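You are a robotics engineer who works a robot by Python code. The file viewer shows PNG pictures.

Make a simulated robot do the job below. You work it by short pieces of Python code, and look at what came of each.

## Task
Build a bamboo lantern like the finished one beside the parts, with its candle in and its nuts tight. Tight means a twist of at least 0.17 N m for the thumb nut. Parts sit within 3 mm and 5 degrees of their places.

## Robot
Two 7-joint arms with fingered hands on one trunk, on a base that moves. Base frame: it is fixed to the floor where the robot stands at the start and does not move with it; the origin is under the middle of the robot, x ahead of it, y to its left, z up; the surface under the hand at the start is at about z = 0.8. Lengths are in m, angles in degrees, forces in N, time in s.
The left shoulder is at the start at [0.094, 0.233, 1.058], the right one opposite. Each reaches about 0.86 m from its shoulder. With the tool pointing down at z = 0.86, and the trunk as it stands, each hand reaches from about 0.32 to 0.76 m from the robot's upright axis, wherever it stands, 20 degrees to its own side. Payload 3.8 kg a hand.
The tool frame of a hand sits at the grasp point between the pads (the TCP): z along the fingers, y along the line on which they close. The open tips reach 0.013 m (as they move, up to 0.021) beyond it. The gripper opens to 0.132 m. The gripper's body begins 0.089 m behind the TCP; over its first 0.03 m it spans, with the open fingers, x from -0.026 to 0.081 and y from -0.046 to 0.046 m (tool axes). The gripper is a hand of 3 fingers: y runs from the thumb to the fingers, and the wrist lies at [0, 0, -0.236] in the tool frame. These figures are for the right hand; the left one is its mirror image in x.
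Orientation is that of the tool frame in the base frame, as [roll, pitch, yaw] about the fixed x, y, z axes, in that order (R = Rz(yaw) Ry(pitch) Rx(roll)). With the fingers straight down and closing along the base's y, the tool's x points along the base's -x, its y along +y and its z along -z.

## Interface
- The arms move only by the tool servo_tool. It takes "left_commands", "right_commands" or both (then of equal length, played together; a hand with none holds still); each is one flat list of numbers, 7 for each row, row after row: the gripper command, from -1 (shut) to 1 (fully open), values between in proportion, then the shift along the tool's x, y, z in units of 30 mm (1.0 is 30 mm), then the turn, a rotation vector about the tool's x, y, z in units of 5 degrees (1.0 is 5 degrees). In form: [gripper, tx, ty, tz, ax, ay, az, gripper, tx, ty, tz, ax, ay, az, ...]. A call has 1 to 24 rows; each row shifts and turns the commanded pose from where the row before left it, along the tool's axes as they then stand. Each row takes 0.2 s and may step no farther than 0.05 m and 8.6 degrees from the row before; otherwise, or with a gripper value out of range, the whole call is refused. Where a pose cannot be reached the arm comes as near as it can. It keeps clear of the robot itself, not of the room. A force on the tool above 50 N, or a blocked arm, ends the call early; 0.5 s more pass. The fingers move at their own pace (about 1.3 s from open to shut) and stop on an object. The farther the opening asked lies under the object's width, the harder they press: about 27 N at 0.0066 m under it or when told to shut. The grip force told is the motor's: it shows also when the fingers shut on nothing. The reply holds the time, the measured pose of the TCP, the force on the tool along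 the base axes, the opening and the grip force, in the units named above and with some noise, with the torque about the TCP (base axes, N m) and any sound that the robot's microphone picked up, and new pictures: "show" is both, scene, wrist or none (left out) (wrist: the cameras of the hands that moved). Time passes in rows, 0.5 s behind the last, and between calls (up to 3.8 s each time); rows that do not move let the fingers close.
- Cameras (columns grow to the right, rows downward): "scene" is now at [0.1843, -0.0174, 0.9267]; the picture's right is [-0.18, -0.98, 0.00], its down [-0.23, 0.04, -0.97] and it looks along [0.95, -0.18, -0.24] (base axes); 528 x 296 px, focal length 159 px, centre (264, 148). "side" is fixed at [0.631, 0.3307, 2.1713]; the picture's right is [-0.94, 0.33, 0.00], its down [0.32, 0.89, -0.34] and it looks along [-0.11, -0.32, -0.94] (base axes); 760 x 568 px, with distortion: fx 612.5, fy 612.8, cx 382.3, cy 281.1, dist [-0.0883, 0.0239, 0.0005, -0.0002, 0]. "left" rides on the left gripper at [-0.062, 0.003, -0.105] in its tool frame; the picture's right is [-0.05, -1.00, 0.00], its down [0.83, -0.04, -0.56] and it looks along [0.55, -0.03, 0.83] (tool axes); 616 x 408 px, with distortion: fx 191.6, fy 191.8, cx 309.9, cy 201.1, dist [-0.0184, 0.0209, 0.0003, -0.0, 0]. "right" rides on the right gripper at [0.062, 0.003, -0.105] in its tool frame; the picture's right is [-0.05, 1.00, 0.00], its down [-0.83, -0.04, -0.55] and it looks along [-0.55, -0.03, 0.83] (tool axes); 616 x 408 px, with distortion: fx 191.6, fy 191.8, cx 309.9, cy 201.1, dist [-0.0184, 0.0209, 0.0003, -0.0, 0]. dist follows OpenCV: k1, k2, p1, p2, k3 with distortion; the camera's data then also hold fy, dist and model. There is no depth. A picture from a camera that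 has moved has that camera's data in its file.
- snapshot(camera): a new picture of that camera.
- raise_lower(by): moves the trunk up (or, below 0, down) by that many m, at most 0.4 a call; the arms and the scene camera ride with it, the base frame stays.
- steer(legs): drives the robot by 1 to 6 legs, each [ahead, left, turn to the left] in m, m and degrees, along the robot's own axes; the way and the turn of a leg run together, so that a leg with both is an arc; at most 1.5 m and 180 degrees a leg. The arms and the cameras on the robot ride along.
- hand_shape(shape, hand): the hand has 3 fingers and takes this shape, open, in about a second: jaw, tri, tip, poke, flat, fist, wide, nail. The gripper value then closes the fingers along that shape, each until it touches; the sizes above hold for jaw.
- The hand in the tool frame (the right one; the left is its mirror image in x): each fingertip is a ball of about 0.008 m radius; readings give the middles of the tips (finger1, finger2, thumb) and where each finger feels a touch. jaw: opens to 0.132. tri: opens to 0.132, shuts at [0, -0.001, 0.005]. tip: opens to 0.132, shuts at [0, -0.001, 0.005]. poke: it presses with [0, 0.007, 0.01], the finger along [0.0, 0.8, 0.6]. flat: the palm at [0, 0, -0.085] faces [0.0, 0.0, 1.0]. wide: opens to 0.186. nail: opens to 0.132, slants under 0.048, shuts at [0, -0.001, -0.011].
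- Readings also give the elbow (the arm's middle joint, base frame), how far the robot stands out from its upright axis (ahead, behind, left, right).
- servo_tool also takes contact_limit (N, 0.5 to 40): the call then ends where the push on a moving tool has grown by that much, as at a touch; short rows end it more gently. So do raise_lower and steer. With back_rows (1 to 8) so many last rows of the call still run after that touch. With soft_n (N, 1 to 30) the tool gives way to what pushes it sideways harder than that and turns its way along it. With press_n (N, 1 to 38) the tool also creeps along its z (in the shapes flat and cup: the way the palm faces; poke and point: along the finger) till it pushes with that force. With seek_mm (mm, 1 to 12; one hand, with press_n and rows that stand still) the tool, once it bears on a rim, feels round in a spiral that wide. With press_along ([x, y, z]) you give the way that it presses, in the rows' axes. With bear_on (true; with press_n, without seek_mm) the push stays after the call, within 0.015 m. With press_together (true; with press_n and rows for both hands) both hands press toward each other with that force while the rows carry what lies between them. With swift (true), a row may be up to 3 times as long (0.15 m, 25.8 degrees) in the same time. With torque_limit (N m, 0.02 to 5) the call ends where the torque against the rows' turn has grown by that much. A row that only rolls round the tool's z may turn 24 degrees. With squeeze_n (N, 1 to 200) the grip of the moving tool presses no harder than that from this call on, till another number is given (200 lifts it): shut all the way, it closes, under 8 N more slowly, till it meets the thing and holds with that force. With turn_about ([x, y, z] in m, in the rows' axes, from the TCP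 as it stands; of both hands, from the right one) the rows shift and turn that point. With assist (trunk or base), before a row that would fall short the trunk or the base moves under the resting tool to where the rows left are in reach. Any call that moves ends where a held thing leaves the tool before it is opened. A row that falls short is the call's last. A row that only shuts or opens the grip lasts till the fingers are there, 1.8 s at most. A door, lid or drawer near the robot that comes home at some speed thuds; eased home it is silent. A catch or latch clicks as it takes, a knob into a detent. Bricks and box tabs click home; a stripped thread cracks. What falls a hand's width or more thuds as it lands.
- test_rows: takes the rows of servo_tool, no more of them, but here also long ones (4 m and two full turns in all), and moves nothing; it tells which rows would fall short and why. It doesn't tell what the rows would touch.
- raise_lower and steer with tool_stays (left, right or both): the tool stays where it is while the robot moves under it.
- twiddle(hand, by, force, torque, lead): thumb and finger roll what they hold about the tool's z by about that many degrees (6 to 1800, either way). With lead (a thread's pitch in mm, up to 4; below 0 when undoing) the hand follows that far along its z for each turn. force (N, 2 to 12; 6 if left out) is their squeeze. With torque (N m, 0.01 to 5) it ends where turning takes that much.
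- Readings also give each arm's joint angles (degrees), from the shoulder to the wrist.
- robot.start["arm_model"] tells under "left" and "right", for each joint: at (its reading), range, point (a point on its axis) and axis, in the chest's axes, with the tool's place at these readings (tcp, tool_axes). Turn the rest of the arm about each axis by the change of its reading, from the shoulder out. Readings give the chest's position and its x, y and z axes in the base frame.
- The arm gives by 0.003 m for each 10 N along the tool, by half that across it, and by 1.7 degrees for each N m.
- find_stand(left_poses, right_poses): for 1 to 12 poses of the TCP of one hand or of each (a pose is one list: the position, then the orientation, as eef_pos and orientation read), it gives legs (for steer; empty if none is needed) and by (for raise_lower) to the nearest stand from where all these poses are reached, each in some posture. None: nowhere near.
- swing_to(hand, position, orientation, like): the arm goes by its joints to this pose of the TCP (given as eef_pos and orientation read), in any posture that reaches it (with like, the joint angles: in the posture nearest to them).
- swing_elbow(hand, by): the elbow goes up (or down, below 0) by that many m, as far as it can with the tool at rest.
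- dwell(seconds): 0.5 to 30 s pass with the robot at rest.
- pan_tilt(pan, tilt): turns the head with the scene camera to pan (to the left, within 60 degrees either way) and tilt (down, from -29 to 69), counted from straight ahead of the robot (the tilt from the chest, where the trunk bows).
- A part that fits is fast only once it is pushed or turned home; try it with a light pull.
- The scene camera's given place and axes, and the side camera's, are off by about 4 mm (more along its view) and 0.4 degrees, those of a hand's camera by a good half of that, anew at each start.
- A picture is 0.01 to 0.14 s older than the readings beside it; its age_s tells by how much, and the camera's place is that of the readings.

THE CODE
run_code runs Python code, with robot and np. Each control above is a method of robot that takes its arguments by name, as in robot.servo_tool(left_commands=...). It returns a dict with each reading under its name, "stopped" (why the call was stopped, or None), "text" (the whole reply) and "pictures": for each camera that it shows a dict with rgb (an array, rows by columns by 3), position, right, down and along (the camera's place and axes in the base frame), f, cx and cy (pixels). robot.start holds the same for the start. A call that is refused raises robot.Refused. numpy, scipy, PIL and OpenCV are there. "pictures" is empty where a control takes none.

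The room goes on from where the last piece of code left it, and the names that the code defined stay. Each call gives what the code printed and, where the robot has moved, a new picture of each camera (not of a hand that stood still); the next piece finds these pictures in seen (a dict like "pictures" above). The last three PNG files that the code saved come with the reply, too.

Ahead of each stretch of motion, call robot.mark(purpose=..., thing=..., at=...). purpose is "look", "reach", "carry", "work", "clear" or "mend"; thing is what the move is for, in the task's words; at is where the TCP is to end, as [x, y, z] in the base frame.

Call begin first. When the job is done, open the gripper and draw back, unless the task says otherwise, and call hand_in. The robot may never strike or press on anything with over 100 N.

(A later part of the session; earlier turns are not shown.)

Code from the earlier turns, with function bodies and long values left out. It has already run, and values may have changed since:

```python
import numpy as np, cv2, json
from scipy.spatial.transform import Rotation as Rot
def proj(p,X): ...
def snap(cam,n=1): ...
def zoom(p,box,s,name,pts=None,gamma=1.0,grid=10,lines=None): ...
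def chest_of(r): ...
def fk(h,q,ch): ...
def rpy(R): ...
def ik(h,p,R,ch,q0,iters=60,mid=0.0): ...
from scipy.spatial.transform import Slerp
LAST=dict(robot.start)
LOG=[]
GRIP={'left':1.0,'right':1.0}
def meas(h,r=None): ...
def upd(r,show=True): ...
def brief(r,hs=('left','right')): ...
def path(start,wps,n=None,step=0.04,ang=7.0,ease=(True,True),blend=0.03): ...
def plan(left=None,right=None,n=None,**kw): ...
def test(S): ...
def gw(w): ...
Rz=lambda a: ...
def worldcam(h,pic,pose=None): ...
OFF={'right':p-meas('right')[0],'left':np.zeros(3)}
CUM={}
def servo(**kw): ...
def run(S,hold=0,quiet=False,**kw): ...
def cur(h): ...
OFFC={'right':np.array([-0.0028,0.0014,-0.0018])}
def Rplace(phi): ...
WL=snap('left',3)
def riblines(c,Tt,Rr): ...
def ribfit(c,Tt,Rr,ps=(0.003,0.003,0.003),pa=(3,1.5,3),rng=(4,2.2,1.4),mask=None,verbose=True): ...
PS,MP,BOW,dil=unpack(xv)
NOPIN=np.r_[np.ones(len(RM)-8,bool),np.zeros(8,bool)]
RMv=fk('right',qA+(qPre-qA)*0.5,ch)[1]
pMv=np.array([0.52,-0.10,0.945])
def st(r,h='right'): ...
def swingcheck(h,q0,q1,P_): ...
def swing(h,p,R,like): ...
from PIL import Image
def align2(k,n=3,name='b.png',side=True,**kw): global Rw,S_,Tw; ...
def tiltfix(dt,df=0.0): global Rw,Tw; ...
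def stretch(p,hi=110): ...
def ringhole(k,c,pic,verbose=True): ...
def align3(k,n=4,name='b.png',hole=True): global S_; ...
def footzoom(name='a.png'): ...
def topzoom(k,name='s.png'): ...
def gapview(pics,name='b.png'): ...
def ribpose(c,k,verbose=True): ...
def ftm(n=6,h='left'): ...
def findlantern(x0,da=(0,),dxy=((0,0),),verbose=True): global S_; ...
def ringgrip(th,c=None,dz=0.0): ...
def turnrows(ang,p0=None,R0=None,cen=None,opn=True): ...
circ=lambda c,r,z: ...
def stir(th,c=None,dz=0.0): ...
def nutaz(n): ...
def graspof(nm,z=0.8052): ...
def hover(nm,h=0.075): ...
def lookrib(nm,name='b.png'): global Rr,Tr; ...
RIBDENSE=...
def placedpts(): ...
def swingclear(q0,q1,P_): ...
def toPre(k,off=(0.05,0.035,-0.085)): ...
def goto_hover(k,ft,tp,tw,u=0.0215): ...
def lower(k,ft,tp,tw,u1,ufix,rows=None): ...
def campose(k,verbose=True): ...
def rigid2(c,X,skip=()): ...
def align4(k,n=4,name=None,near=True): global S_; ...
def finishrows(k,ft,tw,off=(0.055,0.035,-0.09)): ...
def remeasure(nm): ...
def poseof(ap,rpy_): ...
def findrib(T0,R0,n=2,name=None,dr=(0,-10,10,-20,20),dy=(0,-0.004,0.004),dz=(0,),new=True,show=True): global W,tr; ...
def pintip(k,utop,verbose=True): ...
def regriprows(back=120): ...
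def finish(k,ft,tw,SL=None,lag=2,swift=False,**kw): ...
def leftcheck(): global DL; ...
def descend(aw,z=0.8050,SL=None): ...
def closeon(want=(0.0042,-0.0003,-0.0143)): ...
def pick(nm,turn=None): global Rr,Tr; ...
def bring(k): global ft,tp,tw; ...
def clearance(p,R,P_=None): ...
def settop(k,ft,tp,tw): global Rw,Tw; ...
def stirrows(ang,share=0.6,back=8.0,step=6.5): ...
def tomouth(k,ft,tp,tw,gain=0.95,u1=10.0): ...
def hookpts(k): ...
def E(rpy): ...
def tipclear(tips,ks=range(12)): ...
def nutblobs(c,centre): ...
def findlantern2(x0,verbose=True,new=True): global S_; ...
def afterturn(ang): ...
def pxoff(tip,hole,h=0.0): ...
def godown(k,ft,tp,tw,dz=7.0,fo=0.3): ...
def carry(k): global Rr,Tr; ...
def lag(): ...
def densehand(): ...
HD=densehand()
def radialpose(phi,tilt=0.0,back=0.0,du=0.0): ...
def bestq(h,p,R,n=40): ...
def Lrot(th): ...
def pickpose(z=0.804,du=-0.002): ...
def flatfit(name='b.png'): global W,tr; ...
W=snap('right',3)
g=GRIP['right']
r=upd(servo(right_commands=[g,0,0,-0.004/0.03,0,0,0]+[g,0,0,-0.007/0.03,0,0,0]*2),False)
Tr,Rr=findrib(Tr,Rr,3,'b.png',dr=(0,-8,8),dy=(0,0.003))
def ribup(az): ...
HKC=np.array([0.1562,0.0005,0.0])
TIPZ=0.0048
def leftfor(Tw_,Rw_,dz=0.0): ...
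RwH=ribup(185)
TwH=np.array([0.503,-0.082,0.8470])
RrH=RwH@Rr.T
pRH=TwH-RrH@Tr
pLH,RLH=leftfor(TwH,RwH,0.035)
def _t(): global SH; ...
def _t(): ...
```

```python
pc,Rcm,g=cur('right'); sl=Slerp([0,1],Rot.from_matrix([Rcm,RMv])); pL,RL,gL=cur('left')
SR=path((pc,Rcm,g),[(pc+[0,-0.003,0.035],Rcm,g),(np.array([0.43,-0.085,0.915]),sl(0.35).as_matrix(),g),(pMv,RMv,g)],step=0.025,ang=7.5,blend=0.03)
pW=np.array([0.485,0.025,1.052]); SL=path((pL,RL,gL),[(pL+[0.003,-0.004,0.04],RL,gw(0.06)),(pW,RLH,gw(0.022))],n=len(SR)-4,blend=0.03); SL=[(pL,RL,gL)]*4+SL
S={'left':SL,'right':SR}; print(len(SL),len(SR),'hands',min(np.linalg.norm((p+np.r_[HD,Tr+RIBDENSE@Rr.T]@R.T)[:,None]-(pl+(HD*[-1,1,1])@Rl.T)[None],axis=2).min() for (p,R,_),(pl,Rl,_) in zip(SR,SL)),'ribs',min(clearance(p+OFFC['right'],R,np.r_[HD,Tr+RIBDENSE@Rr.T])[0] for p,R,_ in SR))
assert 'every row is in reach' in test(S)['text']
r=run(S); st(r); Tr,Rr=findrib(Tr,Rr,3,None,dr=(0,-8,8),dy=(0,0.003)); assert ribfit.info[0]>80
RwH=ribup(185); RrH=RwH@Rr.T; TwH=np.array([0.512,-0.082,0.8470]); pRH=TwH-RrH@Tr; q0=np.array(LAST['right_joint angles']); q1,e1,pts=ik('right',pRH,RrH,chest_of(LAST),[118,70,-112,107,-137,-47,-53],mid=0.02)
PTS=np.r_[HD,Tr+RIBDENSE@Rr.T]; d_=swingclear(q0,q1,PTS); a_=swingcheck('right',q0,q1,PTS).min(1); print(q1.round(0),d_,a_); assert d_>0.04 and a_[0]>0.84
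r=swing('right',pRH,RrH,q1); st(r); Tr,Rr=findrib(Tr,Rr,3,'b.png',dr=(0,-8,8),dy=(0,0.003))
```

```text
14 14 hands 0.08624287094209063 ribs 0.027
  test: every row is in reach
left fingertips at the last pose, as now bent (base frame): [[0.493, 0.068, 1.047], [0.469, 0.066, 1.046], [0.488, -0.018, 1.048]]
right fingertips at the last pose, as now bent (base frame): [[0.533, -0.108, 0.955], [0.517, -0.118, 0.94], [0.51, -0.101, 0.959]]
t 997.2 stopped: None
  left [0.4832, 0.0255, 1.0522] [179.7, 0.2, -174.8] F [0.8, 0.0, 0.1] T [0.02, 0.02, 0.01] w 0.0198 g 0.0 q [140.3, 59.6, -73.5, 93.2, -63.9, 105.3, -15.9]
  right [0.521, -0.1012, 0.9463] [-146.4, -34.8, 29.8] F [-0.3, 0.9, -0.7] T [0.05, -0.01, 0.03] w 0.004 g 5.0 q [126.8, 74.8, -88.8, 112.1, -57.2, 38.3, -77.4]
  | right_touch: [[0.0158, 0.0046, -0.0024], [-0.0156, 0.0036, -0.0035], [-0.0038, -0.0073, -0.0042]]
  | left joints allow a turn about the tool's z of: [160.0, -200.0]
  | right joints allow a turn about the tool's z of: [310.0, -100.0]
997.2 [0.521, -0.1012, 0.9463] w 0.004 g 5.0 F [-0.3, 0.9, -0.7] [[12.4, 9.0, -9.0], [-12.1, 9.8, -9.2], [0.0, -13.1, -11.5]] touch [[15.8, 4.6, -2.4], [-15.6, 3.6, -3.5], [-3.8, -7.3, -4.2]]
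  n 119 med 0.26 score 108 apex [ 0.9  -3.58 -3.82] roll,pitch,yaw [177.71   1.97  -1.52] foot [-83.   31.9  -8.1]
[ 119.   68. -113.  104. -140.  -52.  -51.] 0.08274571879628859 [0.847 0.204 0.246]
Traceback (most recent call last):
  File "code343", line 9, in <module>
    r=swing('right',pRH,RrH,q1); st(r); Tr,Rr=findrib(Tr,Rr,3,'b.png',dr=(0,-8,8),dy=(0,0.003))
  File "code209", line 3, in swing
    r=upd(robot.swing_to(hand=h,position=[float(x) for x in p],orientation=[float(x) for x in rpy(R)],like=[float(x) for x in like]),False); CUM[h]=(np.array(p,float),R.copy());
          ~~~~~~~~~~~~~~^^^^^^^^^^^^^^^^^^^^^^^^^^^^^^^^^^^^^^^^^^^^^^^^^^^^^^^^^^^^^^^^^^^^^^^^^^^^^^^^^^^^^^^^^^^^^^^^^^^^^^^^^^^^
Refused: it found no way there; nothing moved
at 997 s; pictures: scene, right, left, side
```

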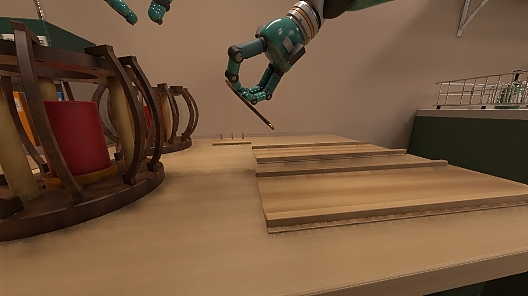

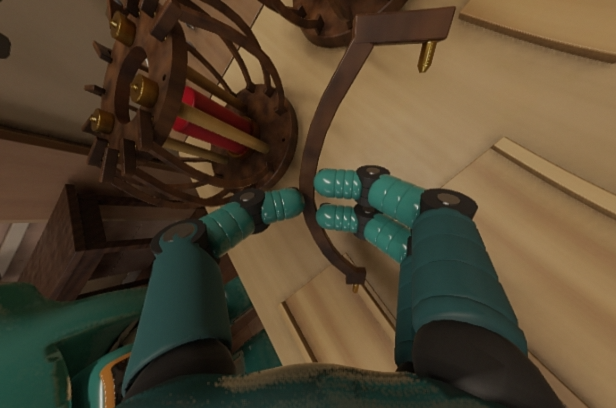

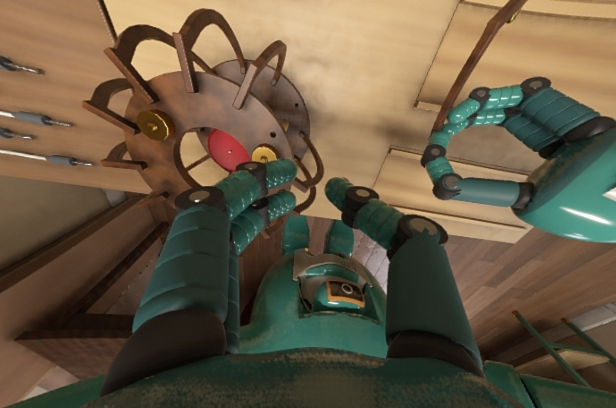

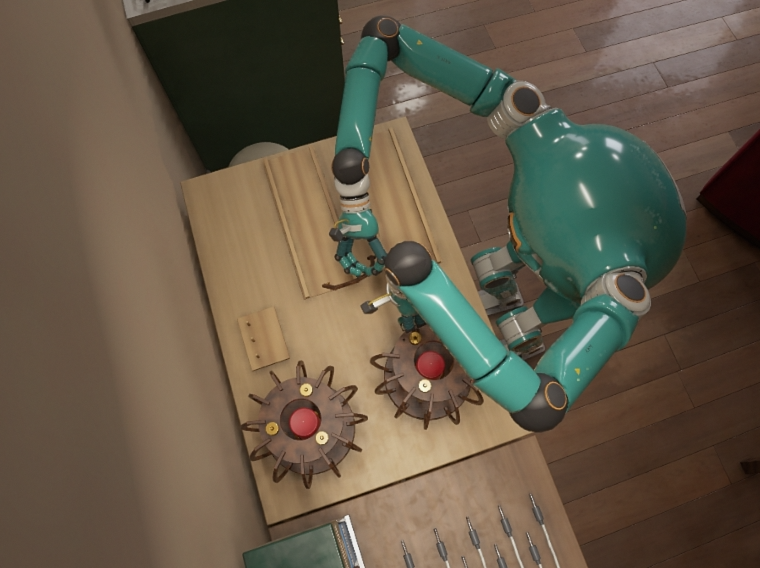

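```python
def _t():
    global SU
    for az in (165,185):
        RwH=ribup(az); RrH=RwH@Rr.T; pRH=np.array([0.525,-0.075,0.8470])-RrH@Tr
        S=plan(right=[(pRH,RrH)],step=0.02,ang=6.5); q=np.array(LAST['right_joint angles']); print(az,len(S['right']))
        for p,R,g in S['right']:
            q,e,pts=ik('right',p,R,chest_of(LAST),q,25,0.0); X=p+(Tr+RIBDENSE@Rr.T)@R.T; print('  ',p.round(3),q.round(0),'elbow',pts[3].round(2),'ribz %.3f'%X[:,2].min())
        test(S)
_t(); print(LAST['right_elbow'] if 'right_elbow' in LAST else [k for k in LAST])
```

```text
165 12
   [ 0.519 -0.099  0.944] [126.  75. -89. 113. -58.  36. -78.] elbow [ 0.33 -0.52  1.14] ribz 0.884
   [ 0.517 -0.096  0.943] [124.  76. -88. 116. -60.  31. -80.] elbow [ 0.32 -0.53  1.13] ribz 0.878
   [ 0.514 -0.092  0.942] [121.  78. -88. 118. -62.  25. -84.] elbow [ 0.32 -0.54  1.12] ribz 0.871
   [ 0.511 -0.088  0.94 ] [118.  79. -87. 121. -63.  19. -88.] elbow [ 0.32 -0.55  1.11] ribz 0.865
   [ 0.509 -0.084  0.938] [113.  79. -84. 122. -64.  14. -94.] elbow [ 0.31 -0.55  1.1 ] ribz 0.859
   [ 0.506 -0.08   0.937] [ 106.   79.  -79.  123.  -63.   10. -102.] elbow [ 0.31 -0.56  1.08] ribz 0.855
   [ 0.503 -0.077  0.935] [  96.   77.  -71.  123.  -61.    8. -112.] elbow [ 0.31 -0.56  1.04] ribz 0.851
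   [ 0.5   -0.073  0.934] [  84.   74.  -60.  123.  -59.    9. -122.] elbow [ 0.3  -0.56  1.  ] ribz 0.849
   [ 0.498 -0.069  0.932] [  73.   69.  -49.  122.  -58.   12. -133.] elbow [ 0.29 -0.56  0.95] ribz 0.847
   [ 0.495 -0.065  0.931] [  65.   62.  -40.  120.  -57.   16. -143.] elbow [ 0.28 -0.55  0.91] ribz 0.847
   [ 0.493 -0.063  0.93 ] [  61.   58.  -36.  119.  -56.   19. -149.] elbow [ 0.27 -0.54  0.88] ribz 0.847
   [ 0.493 -0.062  0.929] [  60.   57.  -35.  118.  -56.   20. -151.] elbow [ 0.27 -0.53  0.87] ribz 0.847
  test: every row is in reach
right fingertips at the last pose, as now bent (base frame): [[0.499, -0.074, 0.941], [0.501, -0.074, 0.917], [0.478, -0.07, 0.929]]
185 13
   [ 0.519 -0.099  0.945] [126.  75. -88. 113. -57.  37. -79.] elbow [ 0.33 -0.52  1.14] ribz 0.884
   [ 0.517 -0.097  0.943] [122.  76. -86. 114. -56.  34. -85.] elbow [ 0.33 -0.53  1.12] ribz 0.878
   [ 0.514 -0.095  0.942] [117.  77. -83. 115. -53.  30. -94.] elbow [ 0.32 -0.54  1.11] ribz 0.871
   [ 0.512 -0.093  0.941] [ 111.   77.  -78.  115.  -49.   28. -104.] elbow [ 0.32 -0.55  1.09] ribz 0.865
   [ 0.509 -0.09   0.939] [ 104.   77.  -72.  115.  -44.   27. -115.] elbow [ 0.32 -0.55  1.07] ribz 0.860
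   [ 0.506 -0.088  0.938] [  96.   76.  -66.  114.  -40.   27. -126.] elbow [ 0.32 -0.55  1.04] ribz 0.855
   [ 0.503 -0.085  0.936] [  89.   73.  -60.  113.  -36.   29. -137.] elbow [ 0.31 -0.56  1.02] ribz 0.852
   [ 0.501 -0.083  0.935] [  83.   70.  -54.  111.  -33.   31. -146.] elbow [ 0.31 -0.55  0.99] ribz 0.849
   [ 0.498 -0.081  0.933] [  78.   67.  -49.  109.  -31.   35. -155.] elbow [ 0.31 -0.55  0.96] ribz 0.847
   [ 0.495 -0.078  0.932] [  74.   63.  -45.  106.  -29.   39. -163.] elbow [ 0.31 -0.54  0.94] ribz 0.846
   [ 0.493 -0.076  0.93 ] [  71.   59.  -42.  103.  -28.   44. -170.] elbow [ 0.31 -0.53  0.92] ribz 0.846
   [ 0.491 -0.074  0.93 ] [  69.   56.  -39.  101.  -30.   47. -172.] elbow [ 0.31 -0.52  0.9 ] ribz 0.847
   [ 0.49  -0.074  0.929] [  68.   54.  -37.  100.  -31.   49. -172.] elbow [ 0.31 -0.51  0.89] ribz 0.847
  test: every row is in reach
right fingertips at the last pose, as now bent (base frame): [[0.5, -0.083, 0.941], [0.502, -0.082, 0.917], [0.479, -0.087, 0.928]]
[0.3292, -0.52, 1.1397]
at 997 s; pictures: scene, side
```

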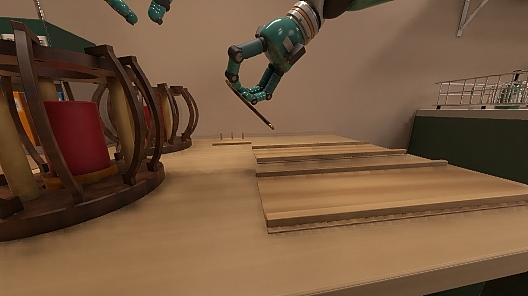

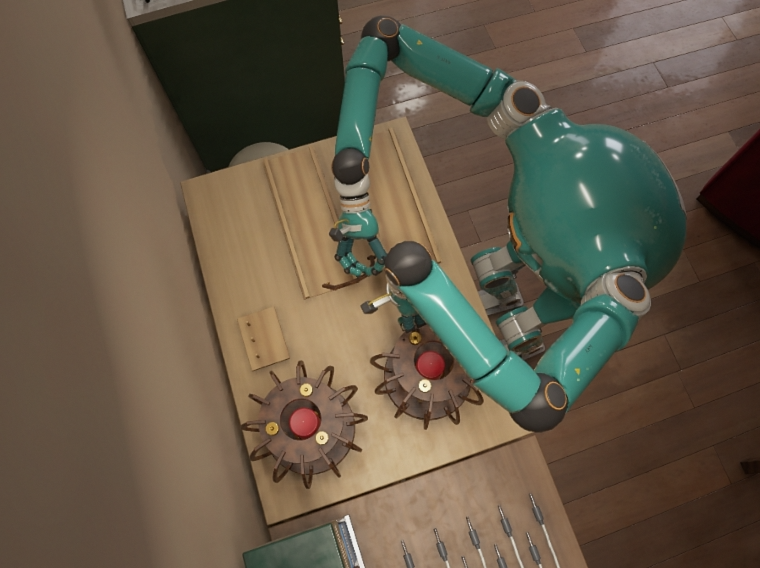

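```python
def swinginfo(az,Tw_,like,verbose=True):
    RwH=ribup(az); RrH=RwH@Rr.T; pRH=np.array(Tw_)-RrH@Tr; ch=chest_of(LAST); q0=np.array(LAST['right_joint angles']); q1,e1,pts=ik('right',pRH,RrH,ch,like,mid=0.02)
    pl,Rl=meas('left'); Z=pl+(HD*[-1,1,1])@Rl.T; p0=meas('right')[0]; o=[]
    for t in np.linspace(0,1,13):
        p,R,_,_=fk('right',q0+(q1-q0)*t,ch); d=(pRH-p0)/np.linalg.norm(pRH-p0); v=p-p0; o.append((p[2],np.linalg.norm(v-d*np.clip(v@d,0,np.linalg.norm(pRH-p0))),np.linalg.norm((p+HD@R.T)[:,None]-Z[None],axis=2).min()))
    o=np.array(o); PTS=np.r_[HD,Tr+RIBDENSE@Rr.T]
    if verbose: print(az,Tw_,q1.round(0),'tcp zmin %.3f dev %.3f hands %.3f'%(o[:,0].min(),o[:,1].max(),o[:,2].min()),'ribs %.3f'%swingclear(q0,q1,PTS),swingcheck('right',q0,q1,PTS).min(1),'rpy',rpy(RrH).round(1),'rt err',np.degrees(Rot.from_matrix(E(rpy(RrH))@RrH.T).magnitude()).round(3))
    return pRH,RrH,q1
swinginfo(185,[0.512,-0.082,0.847],[118,70,-112,107,-137,-47,-53]); swinginfo(175,[0.53,-0.09,0.847],[112,74,-105,117,-124,-35,-68]); swinginfo(162,[0.54,-0.08,0.847],[108,75,-97,122,-80,-25,-110]);  swinginfo(157,[0.56,-0.06,0.847],[110,68,-97,118,-60,-25,-120]);
```

```text
185 [0.512, -0.082, 0.847] [ 119.   68. -113.  104. -140.  -52.  -51.] tcp zmin 0.929 dev 0.097 hands 0.087 ribs 0.083 [0.847 0.204 0.246] rpy [  40.   -87.5 -122.7] rt err 0.0
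175 [0.53, -0.09, 0.847] [ 115.   72. -108.  109. -132.  -42.  -59.] tcp zmin 0.929 dev 0.083 hands 0.087 ribs 0.085 [0.847 0.207 0.253] rpy [  40.   -87.5 -132.7] rt err 0.0
162 [0.54, -0.08, 0.847] [ 104.   73.  -95.  118. -106.  -27.  -86.] tcp zmin 0.919 dev 0.052 hands 0.087 ribs 0.063 [0.837 0.188 0.251] rpy [  40.   -87.5 -145.7] rt err 0.0
157 [0.56, -0.06, 0.847] [ 100.   68.  -88.  117.  -88.  -22. -105.] tcp zmin 0.919 dev 0.027 hands 0.087 ribs 0.040 [0.837 0.163 0.237] rpy [  40.   -87.5 -150.7] rt err 0.0
at 997 s; pictures: none, as the robot has not moved
```

```python
for az,Tw_,lk in [(175,[0.53,-0.09,0.847],[112,74,-105,117,-124,-35,-68]),(162,[0.54,-0.085,0.849],[108,75,-97,122,-80,-25,-110]),(157,[0.56,-0.07,0.852],[112,68,-99,118,-60,-25,-120])]:
    pRH,RrH,q1=swinginfo(az,Tw_,lk,False)
    try:
        r=swing('right',pRH,RrH,q1); print('went',az); break
    except robot.Refused as e_: print(az,e_)
brief(LAST,['right']); st(LAST); Tr,Rr=findrib(Tr,Rr,3,'b.png',dr=(0,-8,8),dy=(0,0.003))
```

```text
175 it found no way there; nothing moved
went 162
t 999.3 stopped: None
  right [0.508, -0.0712, 0.9305] [38.1, -87.2, -143.8] F [0.1, -0.1, -0.3] T [0.02, -0.02, 0.04] w 0.0039 g 5.0 q [103.8, 74.1, -93.3, 118.9, -108.2, -26.3, -84.0]
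  | right_touch: [[0.0163, 0.004, -0.0039], [-0.0143, 0.0053, -0.004], [-0.0044, -0.0071, -0.0042]]
999.3 [0.508, -0.0712, 0.9305] w 0.0039 g 5.0 F [0.1, -0.1, -0.3] [[11.7, 9.2, -11.2], [-12.1, 9.8, -9.2], [0.3, -12.4, -12.4]] touch [[16.3, 4.0, -3.9], [-14.3, 5.3, -4.0], [-4.4, -7.1, -4.2]]
  n 110 med 0.30 score 95 apex [ 0.32 -3.04 -3.26] roll,pitch,yaw [-179.92    1.69   -0.08] foot [-82.7  34.6  -5.7]
at 999 s; pictures: scene, right, left, side, b.png
```

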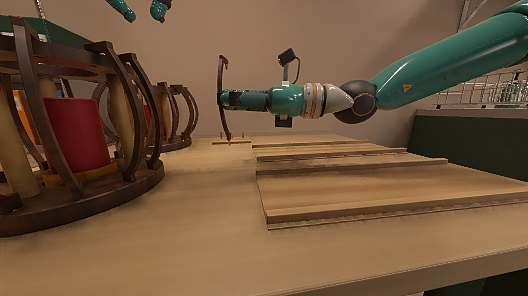

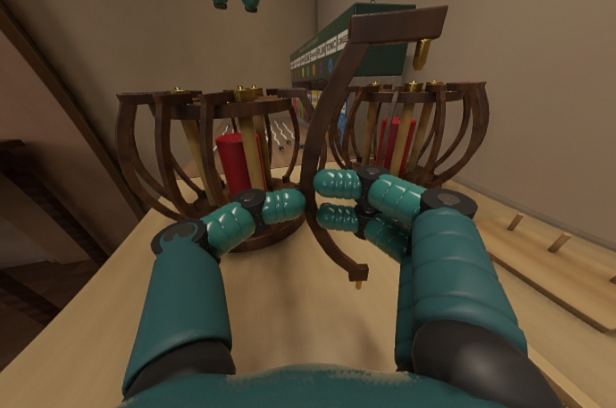

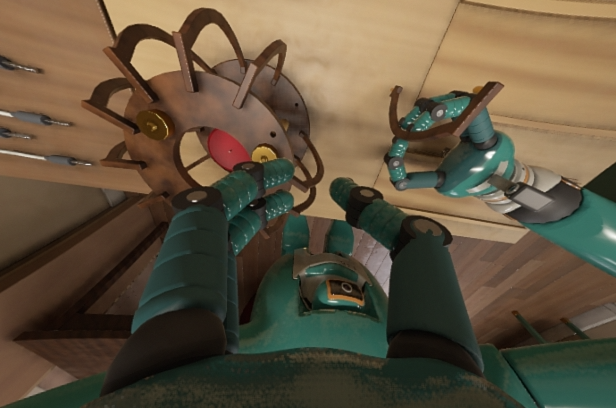

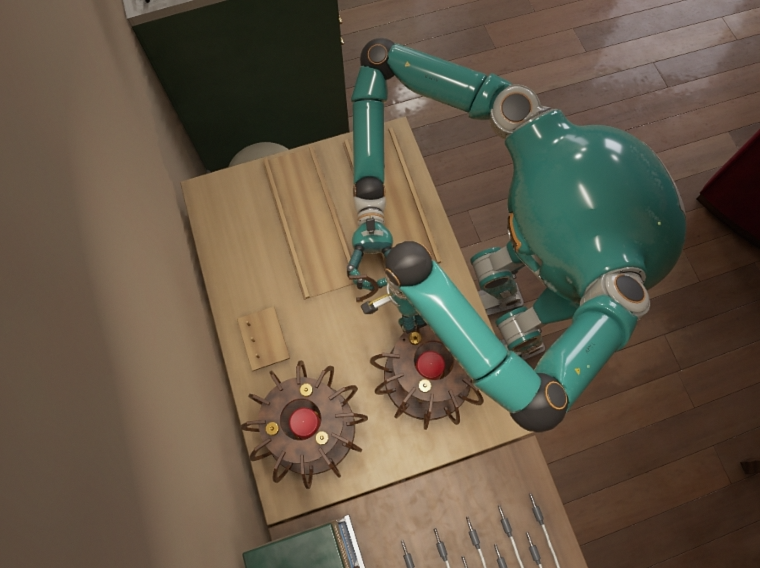

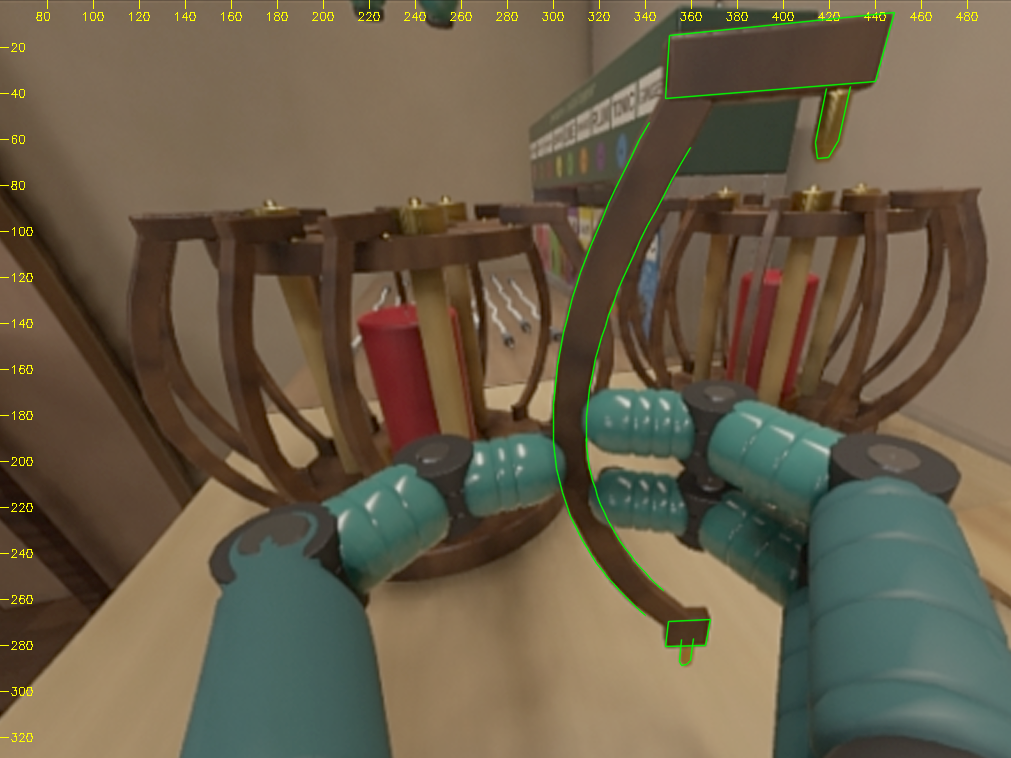

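```python
def ribboth(name='a.png',T0=None,R0=None,box=None,pa=(3,1.5,1.5)):
    global WL
    pm,Rm=meas('right'); TwR,RwR=pm+Rm@Tr+OFF['right']-OFF['left'],Rm@Rr
    if T0 is None: T0,R0=TwR,RwR
    WL=snap('left',3); c=worldcam('left',WL); T1,R1=ribfit(c,T0,R0,ps=(0.002,0.003,0.003),pa=pa,rng=(6,4,2.2,1.4),mask=NOPIN)
    f=lambda T_,R_:((T_+R_@HKC)*1e3).round(1).tolist()+['az %.1f'%np.degrees(np.arctan2(R_[1,1],R_[0,1])),'lean',np.degrees(R_[:2,0]).round(1).tolist()]
    print('  hook by right',f(TwR,RwR),'\n  hook by left ',f(T1,R1))
    U=proj(c,T1+RIBDENSE@R1.T); b=(U[:,0].min()-25,U[:,1].min()-25,U[:,0].max()+25,U[:,1].max()+25) if box is None else box; s=min(900/(b[2]-b[0]),900/(b[3]-b[1]))
    if name: zoom(WL,b,s,name,None,0.8,20,riblines(c,T1,R1))
    return T1,R1,TwR,RwR
TL,RLw,TwR,RwR=ribboth()
```

```text
ribfit d [-0.4   0.47 -0.02  2.19  1.74  0.38 -0.43] n 96 med 0.25
  hook by right [537.4, -83.7, 1003.8, 'az 164.3', 'lean', [-1.7, -0.0]] 
  hook by left  [537.4, -79.8, 1003.6, 'az 166.5', 'lean', [-1.6, 1.7]]
at 999 s; pictures: a.png
```

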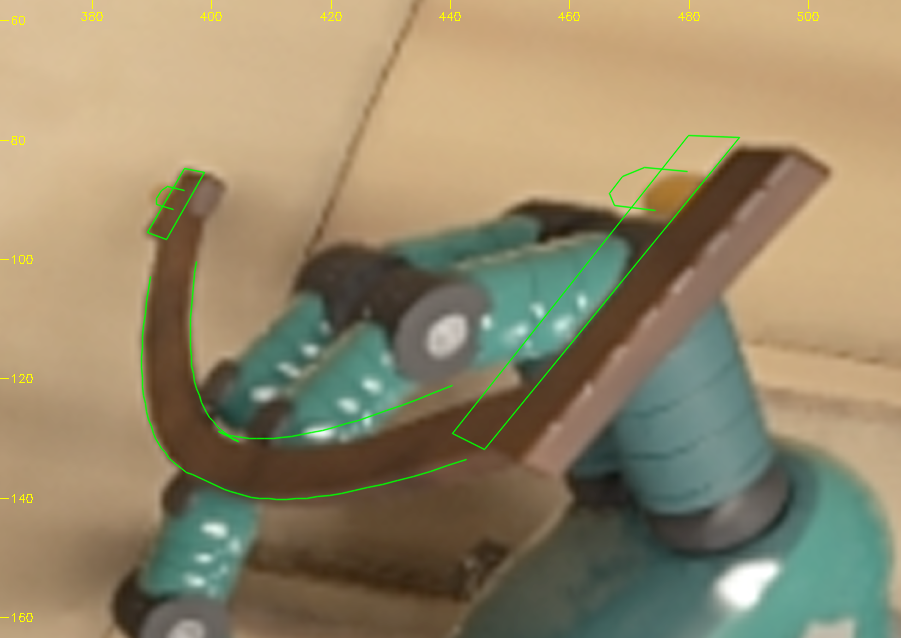

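```python
hk=np.array([0.5374,-0.0845,1.0038]); Rv=ribup(164.3); pg,RL1=leftfor(hk-Rv@HKC,Rv); robot.mark(purpose='reach',thing='rib',at=[float(x) for x in pg])
S=plan(left=[(pg+[-0.008,0.02,0.043],RL1),(pg+[0,0,0.033],RL1)],step=0.03,blend=0.02); test(S)
pm,Rm=meas('right'); print('hands',min(np.linalg.norm((pm+HD@Rm.T)[:,None]-(pl+(HD*[-1,1,1])@Rl.T)[None],axis=2).min() for pl,Rl,_ in S['left']))
r=run(S); Tr,Rr=findrib(Tr,Rr,3,None,dr=(0,),dy=(0,)); TL,RLw,TwR,RwR=ribboth(box=(250,100,400,250))
```

```text
test: every row is in reach
left fingertips at the last pose, as now bent (base frame): [[0.554, -0.069, 1.037], [0.53, -0.062, 1.037], [0.531, -0.103, 1.038]]
hands 0.07321747996047816
t 1001.2 stopped: None
  left [0.5373, -0.0832, 1.043] [180.0, 0.1, 164.3] F [-0.3, -0.2, 0.2] T [-0.01, 0.02, -0.01] w 0.0234 g 0.0 q [141.5, 37.8, -77.7, 68.0, -68.3, 103.1, -41.8]
  | right_touch: [[0.0157, 0.0036, -0.0039], [-0.0148, 0.0048, -0.0039], [-0.0045, -0.0068, -0.0046]]
  | left joints allow a turn about the tool's z of: [130.0, -230.0]
  n 117 med 0.26 score 96 apex [-0.03 -3.04 -2.67] roll,pitch,yaw [179.57   1.69   0.07] foot [-82.9  34.8  -5.4]
  ribfit d [-1.79  1.11 -1.6   0.46 -0.08 -1.3  -0.02] n 110 med 0.2
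  hook by right [537.3, -83.3, 1003.5, 'az 163.7', 'lean', [-1.7, 0.1]] 
  hook by left  [538.4, -81.7, 1000.8, 'az 164.2', 'lean', [-0.5, -0.3]]
at 1001 s; pictures: scene, left, side, a.png
```

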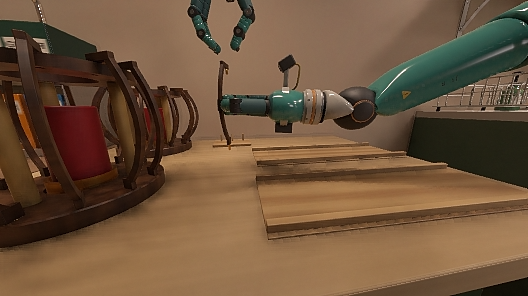

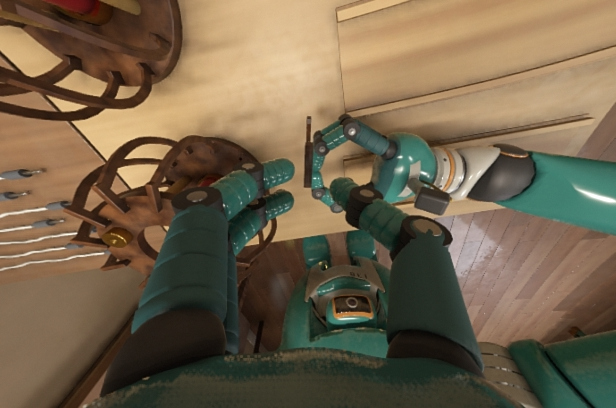

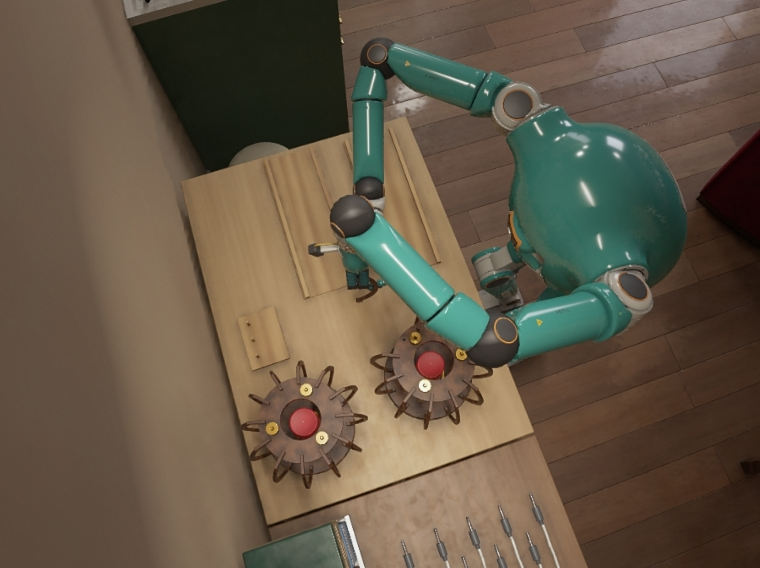

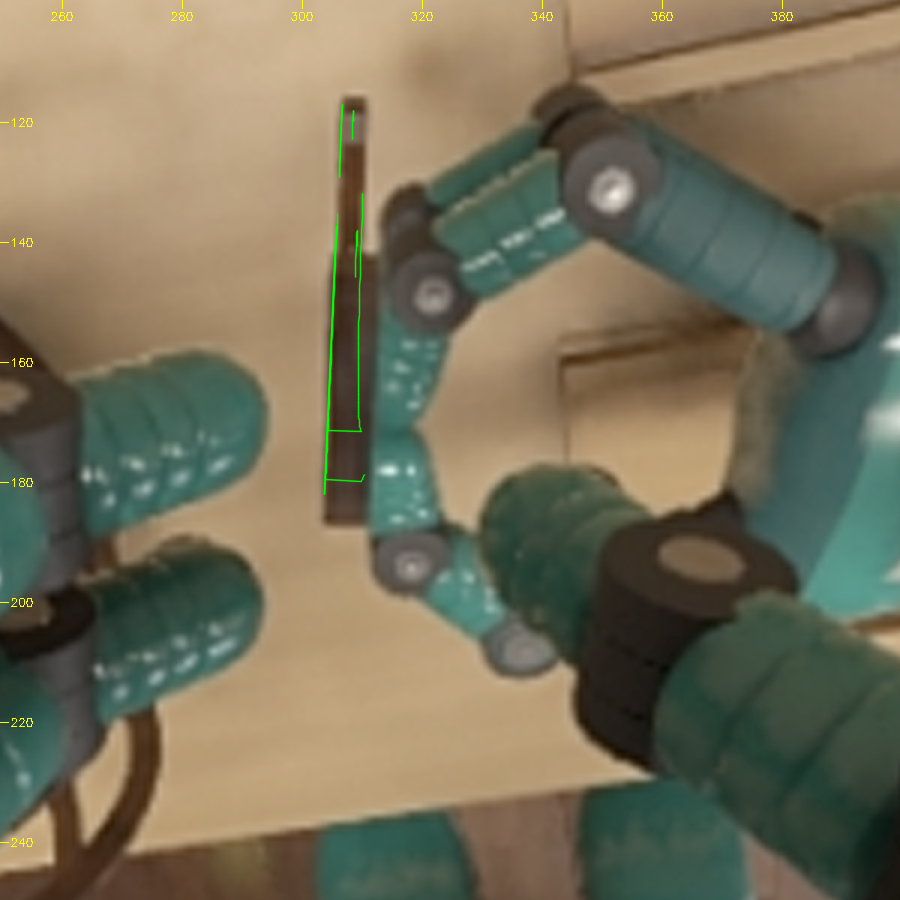

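```python
def hookwire(T_,R_):
    e,a,b=MP['htop'],MP['hin'],MP['hout']; f=lambda A:T_+np.array(A,float)*1e-3@R_.T
    return [f([[e,a,2.9],[e,b,2.9],[e,b,-2.9],[e,a,-2.9],[e,a,2.9]]),f([[e,a,2.9],[152.3,a,2.9],[152.3,a,-2.9],[e,a,-2.9]]),f([[14,-5.8,2.9],[0,-5.8,2.9],[0,-5.8,-2.9],[14,-5.8,-2.9],[14,-5.8,2.9]])]
cL=worldcam('left',WL); a_=zoom(stretch(WL,200),(285,105,335,195),10,None,None,0.8,10); b_=zoom(stretch(WL,200),(285,105,335,195),10,None,None,0.8,10,[proj(cL,L) for L in hookwire(TwR,RwR)])
SCN=snap('scene',4); pl,Rl=meas('left'); tipsw=pl+np.array(LAST['left_fingertips'])@Rl.T
c_=zoom(stretch(SCN,200),(195,15,265,105),10,None,proj(SCN,tipsw),0.8,10,[proj(SCN,L) for L in hookwire(TwR,RwR)])
Image.fromarray(np.hstack([a_,b_,c_])).save('a.png'); print(LAST['left_fingertips'],proj(cL,tipsw))
```

```text
[[-0.0121, 0.019, 0.0048], [0.0115, 0.0195, 0.0055], [0.0001, -0.0197, 0.0038]] [[280.5971 166.1085]
 [281.0099 197.3835]
 [339.8147 187.0221]]
at 1001 s; pictures: a.png
```

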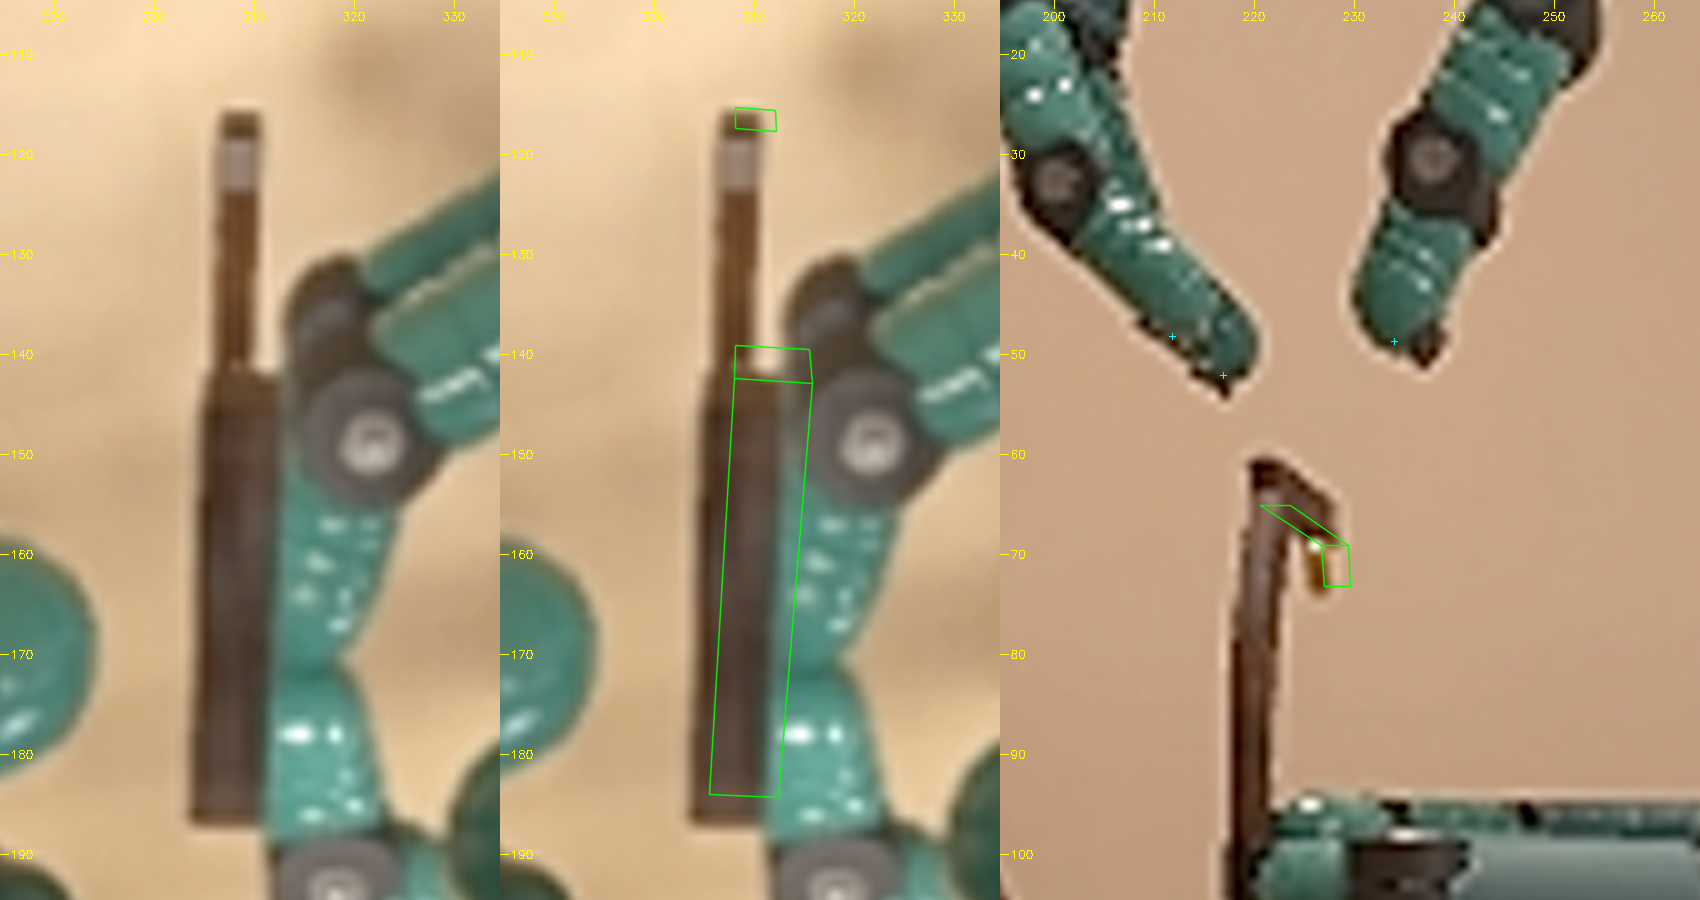

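```python
pl,Rl=meas('left'); pc,Rcm,g=cur('left'); hkL=TwR+RwR@HKC+Rl[:,1]*0.003; pg=np.r_[hkL[:2],1.0045+TIPZ]+0.4*(pc-pl); RL2=Rz(1.0)@Rcm; print(pg,pc-pl)
r=run(plan(left=[(pg+[0,0,0.012],RL2,gw(0.02)),(pg,RL2,gw(0.018))],step=0.014,blend=0.005),quiet=True); st(r,'left'); st(r,'right')
def handoverpic():
    global WL,W,SCN
    WL=snap('left',3); W=snap('right',3); SCN=snap('scene',4); pl,Rl=meas('left'); tipsw=pl+np.array(LAST['left_fingertips'])@Rl.T; cL=worldcam('left',WL); cR=worldcam('right',W)
    a_=zoom(stretch(WL,200),(270,135,355,225),8,None,None,0.8,10); b_=zoom(stretch(W,200),(330,0,470,90),8,None,proj(cR,tipsw+OFF['left']-OFF['right']),0.8,10); c_=zoom(stretch(SCN,200),(203,45,243,85),18,None,None,0.8,10)
    Image.fromarray(np.hstack([a_,c_])).save('a.png'); Image.fromarray(b_).save('b.png')
handoverpic()
```

```text
[ 0.5381 -0.0809  1.0087] [ 0.0001 -0.0013 -0.0014]
1002.7 [0.5379, -0.0795, 1.0096] w 0.019 g 0.0 F [-0.3, -0.3, -0.4] [[-11.9, 16.4, 4.7], [11.3, 16.3, 6.2], [0.3, -18.0, 3.5]] touch None
1002.7 [0.5078, -0.0711, 0.9306] w 0.0039 g 5.1 F [0.2, 0.0, -0.1] [[11.7, 9.2, -11.2], [-12.1, 9.8, -9.2], [0.3, -12.4, -12.4]] touch [[16.4, 3.4, -3.5], [-14.8, 4.7, -4.6], [-4.8, -7.7, -4.3]]
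at 1003 s; pictures: scene, left, side, a.png, b.png
```

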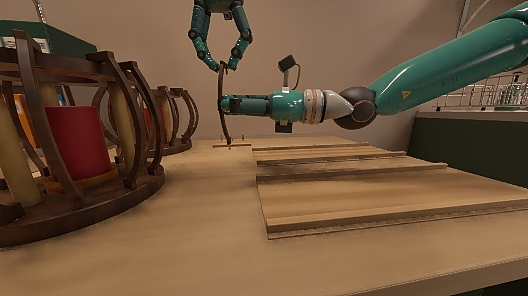

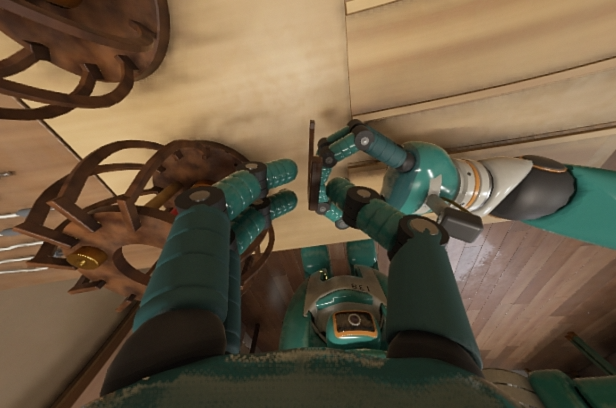

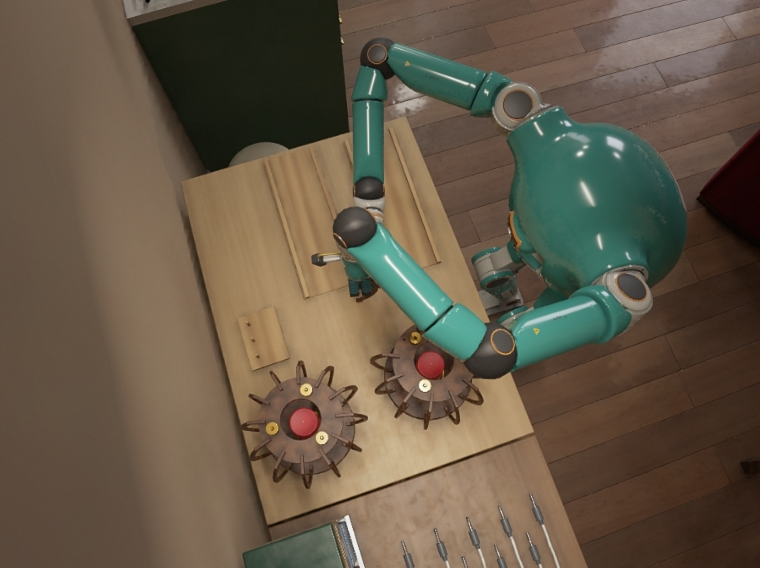

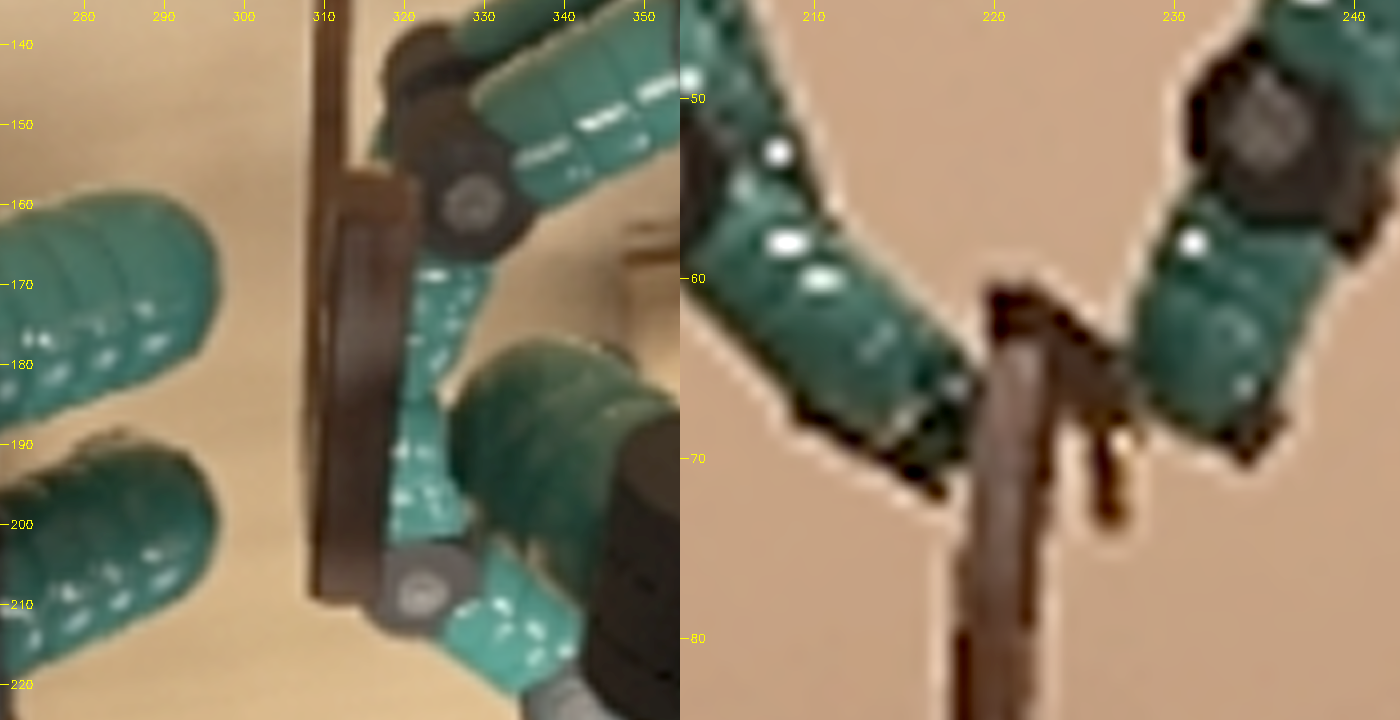

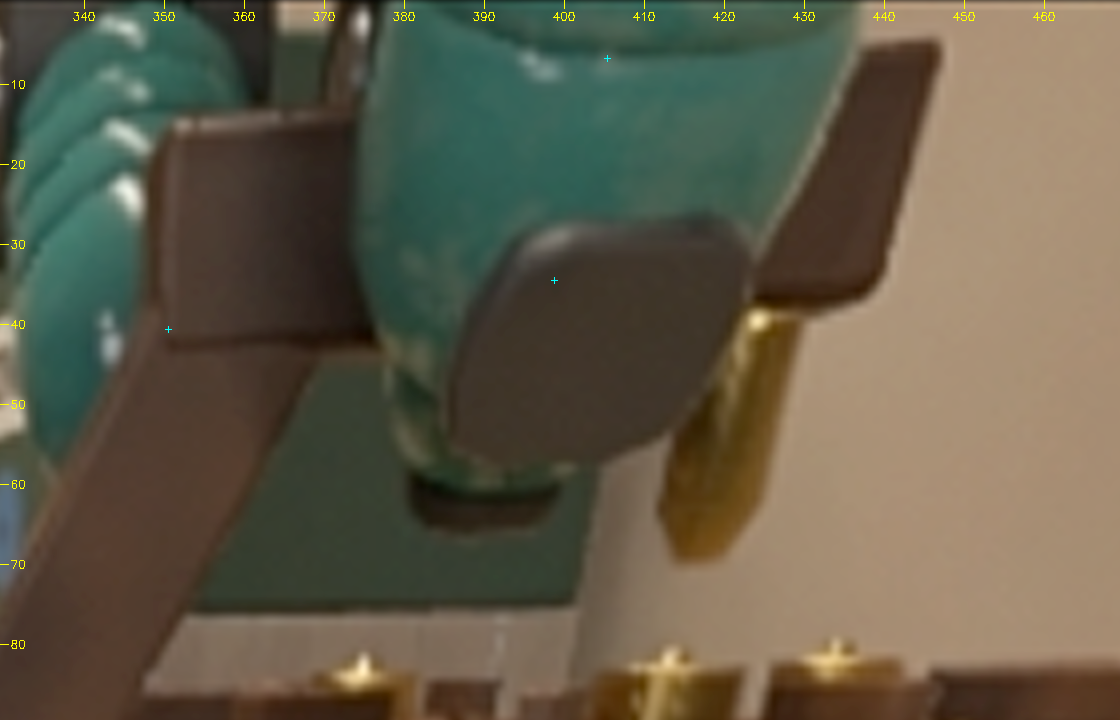

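```python
pc,Rcm,g=cur('left'); pl,Rl=meas('left'); print((pc-pl)*1e3); d_=-Rcm[:,1]*(0.0026-0.6*max(0,-(pc-pl)@Rcm[:,1]))+[0,0,0.0005]; print(d_)
r=run({'left':[(pc+d_*min(1,(i+1)/2),Rcm,gw(w)) for i,w in enumerate((0.015,0.012,0.009,0.005,0.001,0.001))]},squeeze_n=5,quiet=True); st(r,'left'); st(r,'right'); print(r['stopped']); handoverpic()
```

```text
[ 0.2259 -1.4138 -0.86  ]
[-0.0005 -0.0018  0.0005]
1005.1 [0.538, -0.0822, 1.0093] w 0.0069 g 4.9 F [0.1, -0.2, 0.0] [[-11.2, 10.5, 3.8], [12.2, 10.0, 4.6], [0.2, -10.1, 3.1]] touch [[-11.7, 2.6, 3.8], [11.8, 3.0, 5.0], [-0.1, -2.9, 3.7]]
1005.1 [0.5078, -0.0712, 0.9305] w 0.004 g 4.9 F [-0.2, -0.5, -0.6] [[11.7, 9.2, -11.2], [-12.1, 9.8, -9.2], [-0.9, -13.1, -12.3]] touch [[16.4, 3.6, -3.0], [-14.7, 5.5, -3.3], [-5.2, -6.4, -4.0]]
None
at 1005 s; pictures: scene, left, side, a.png, b.png
```

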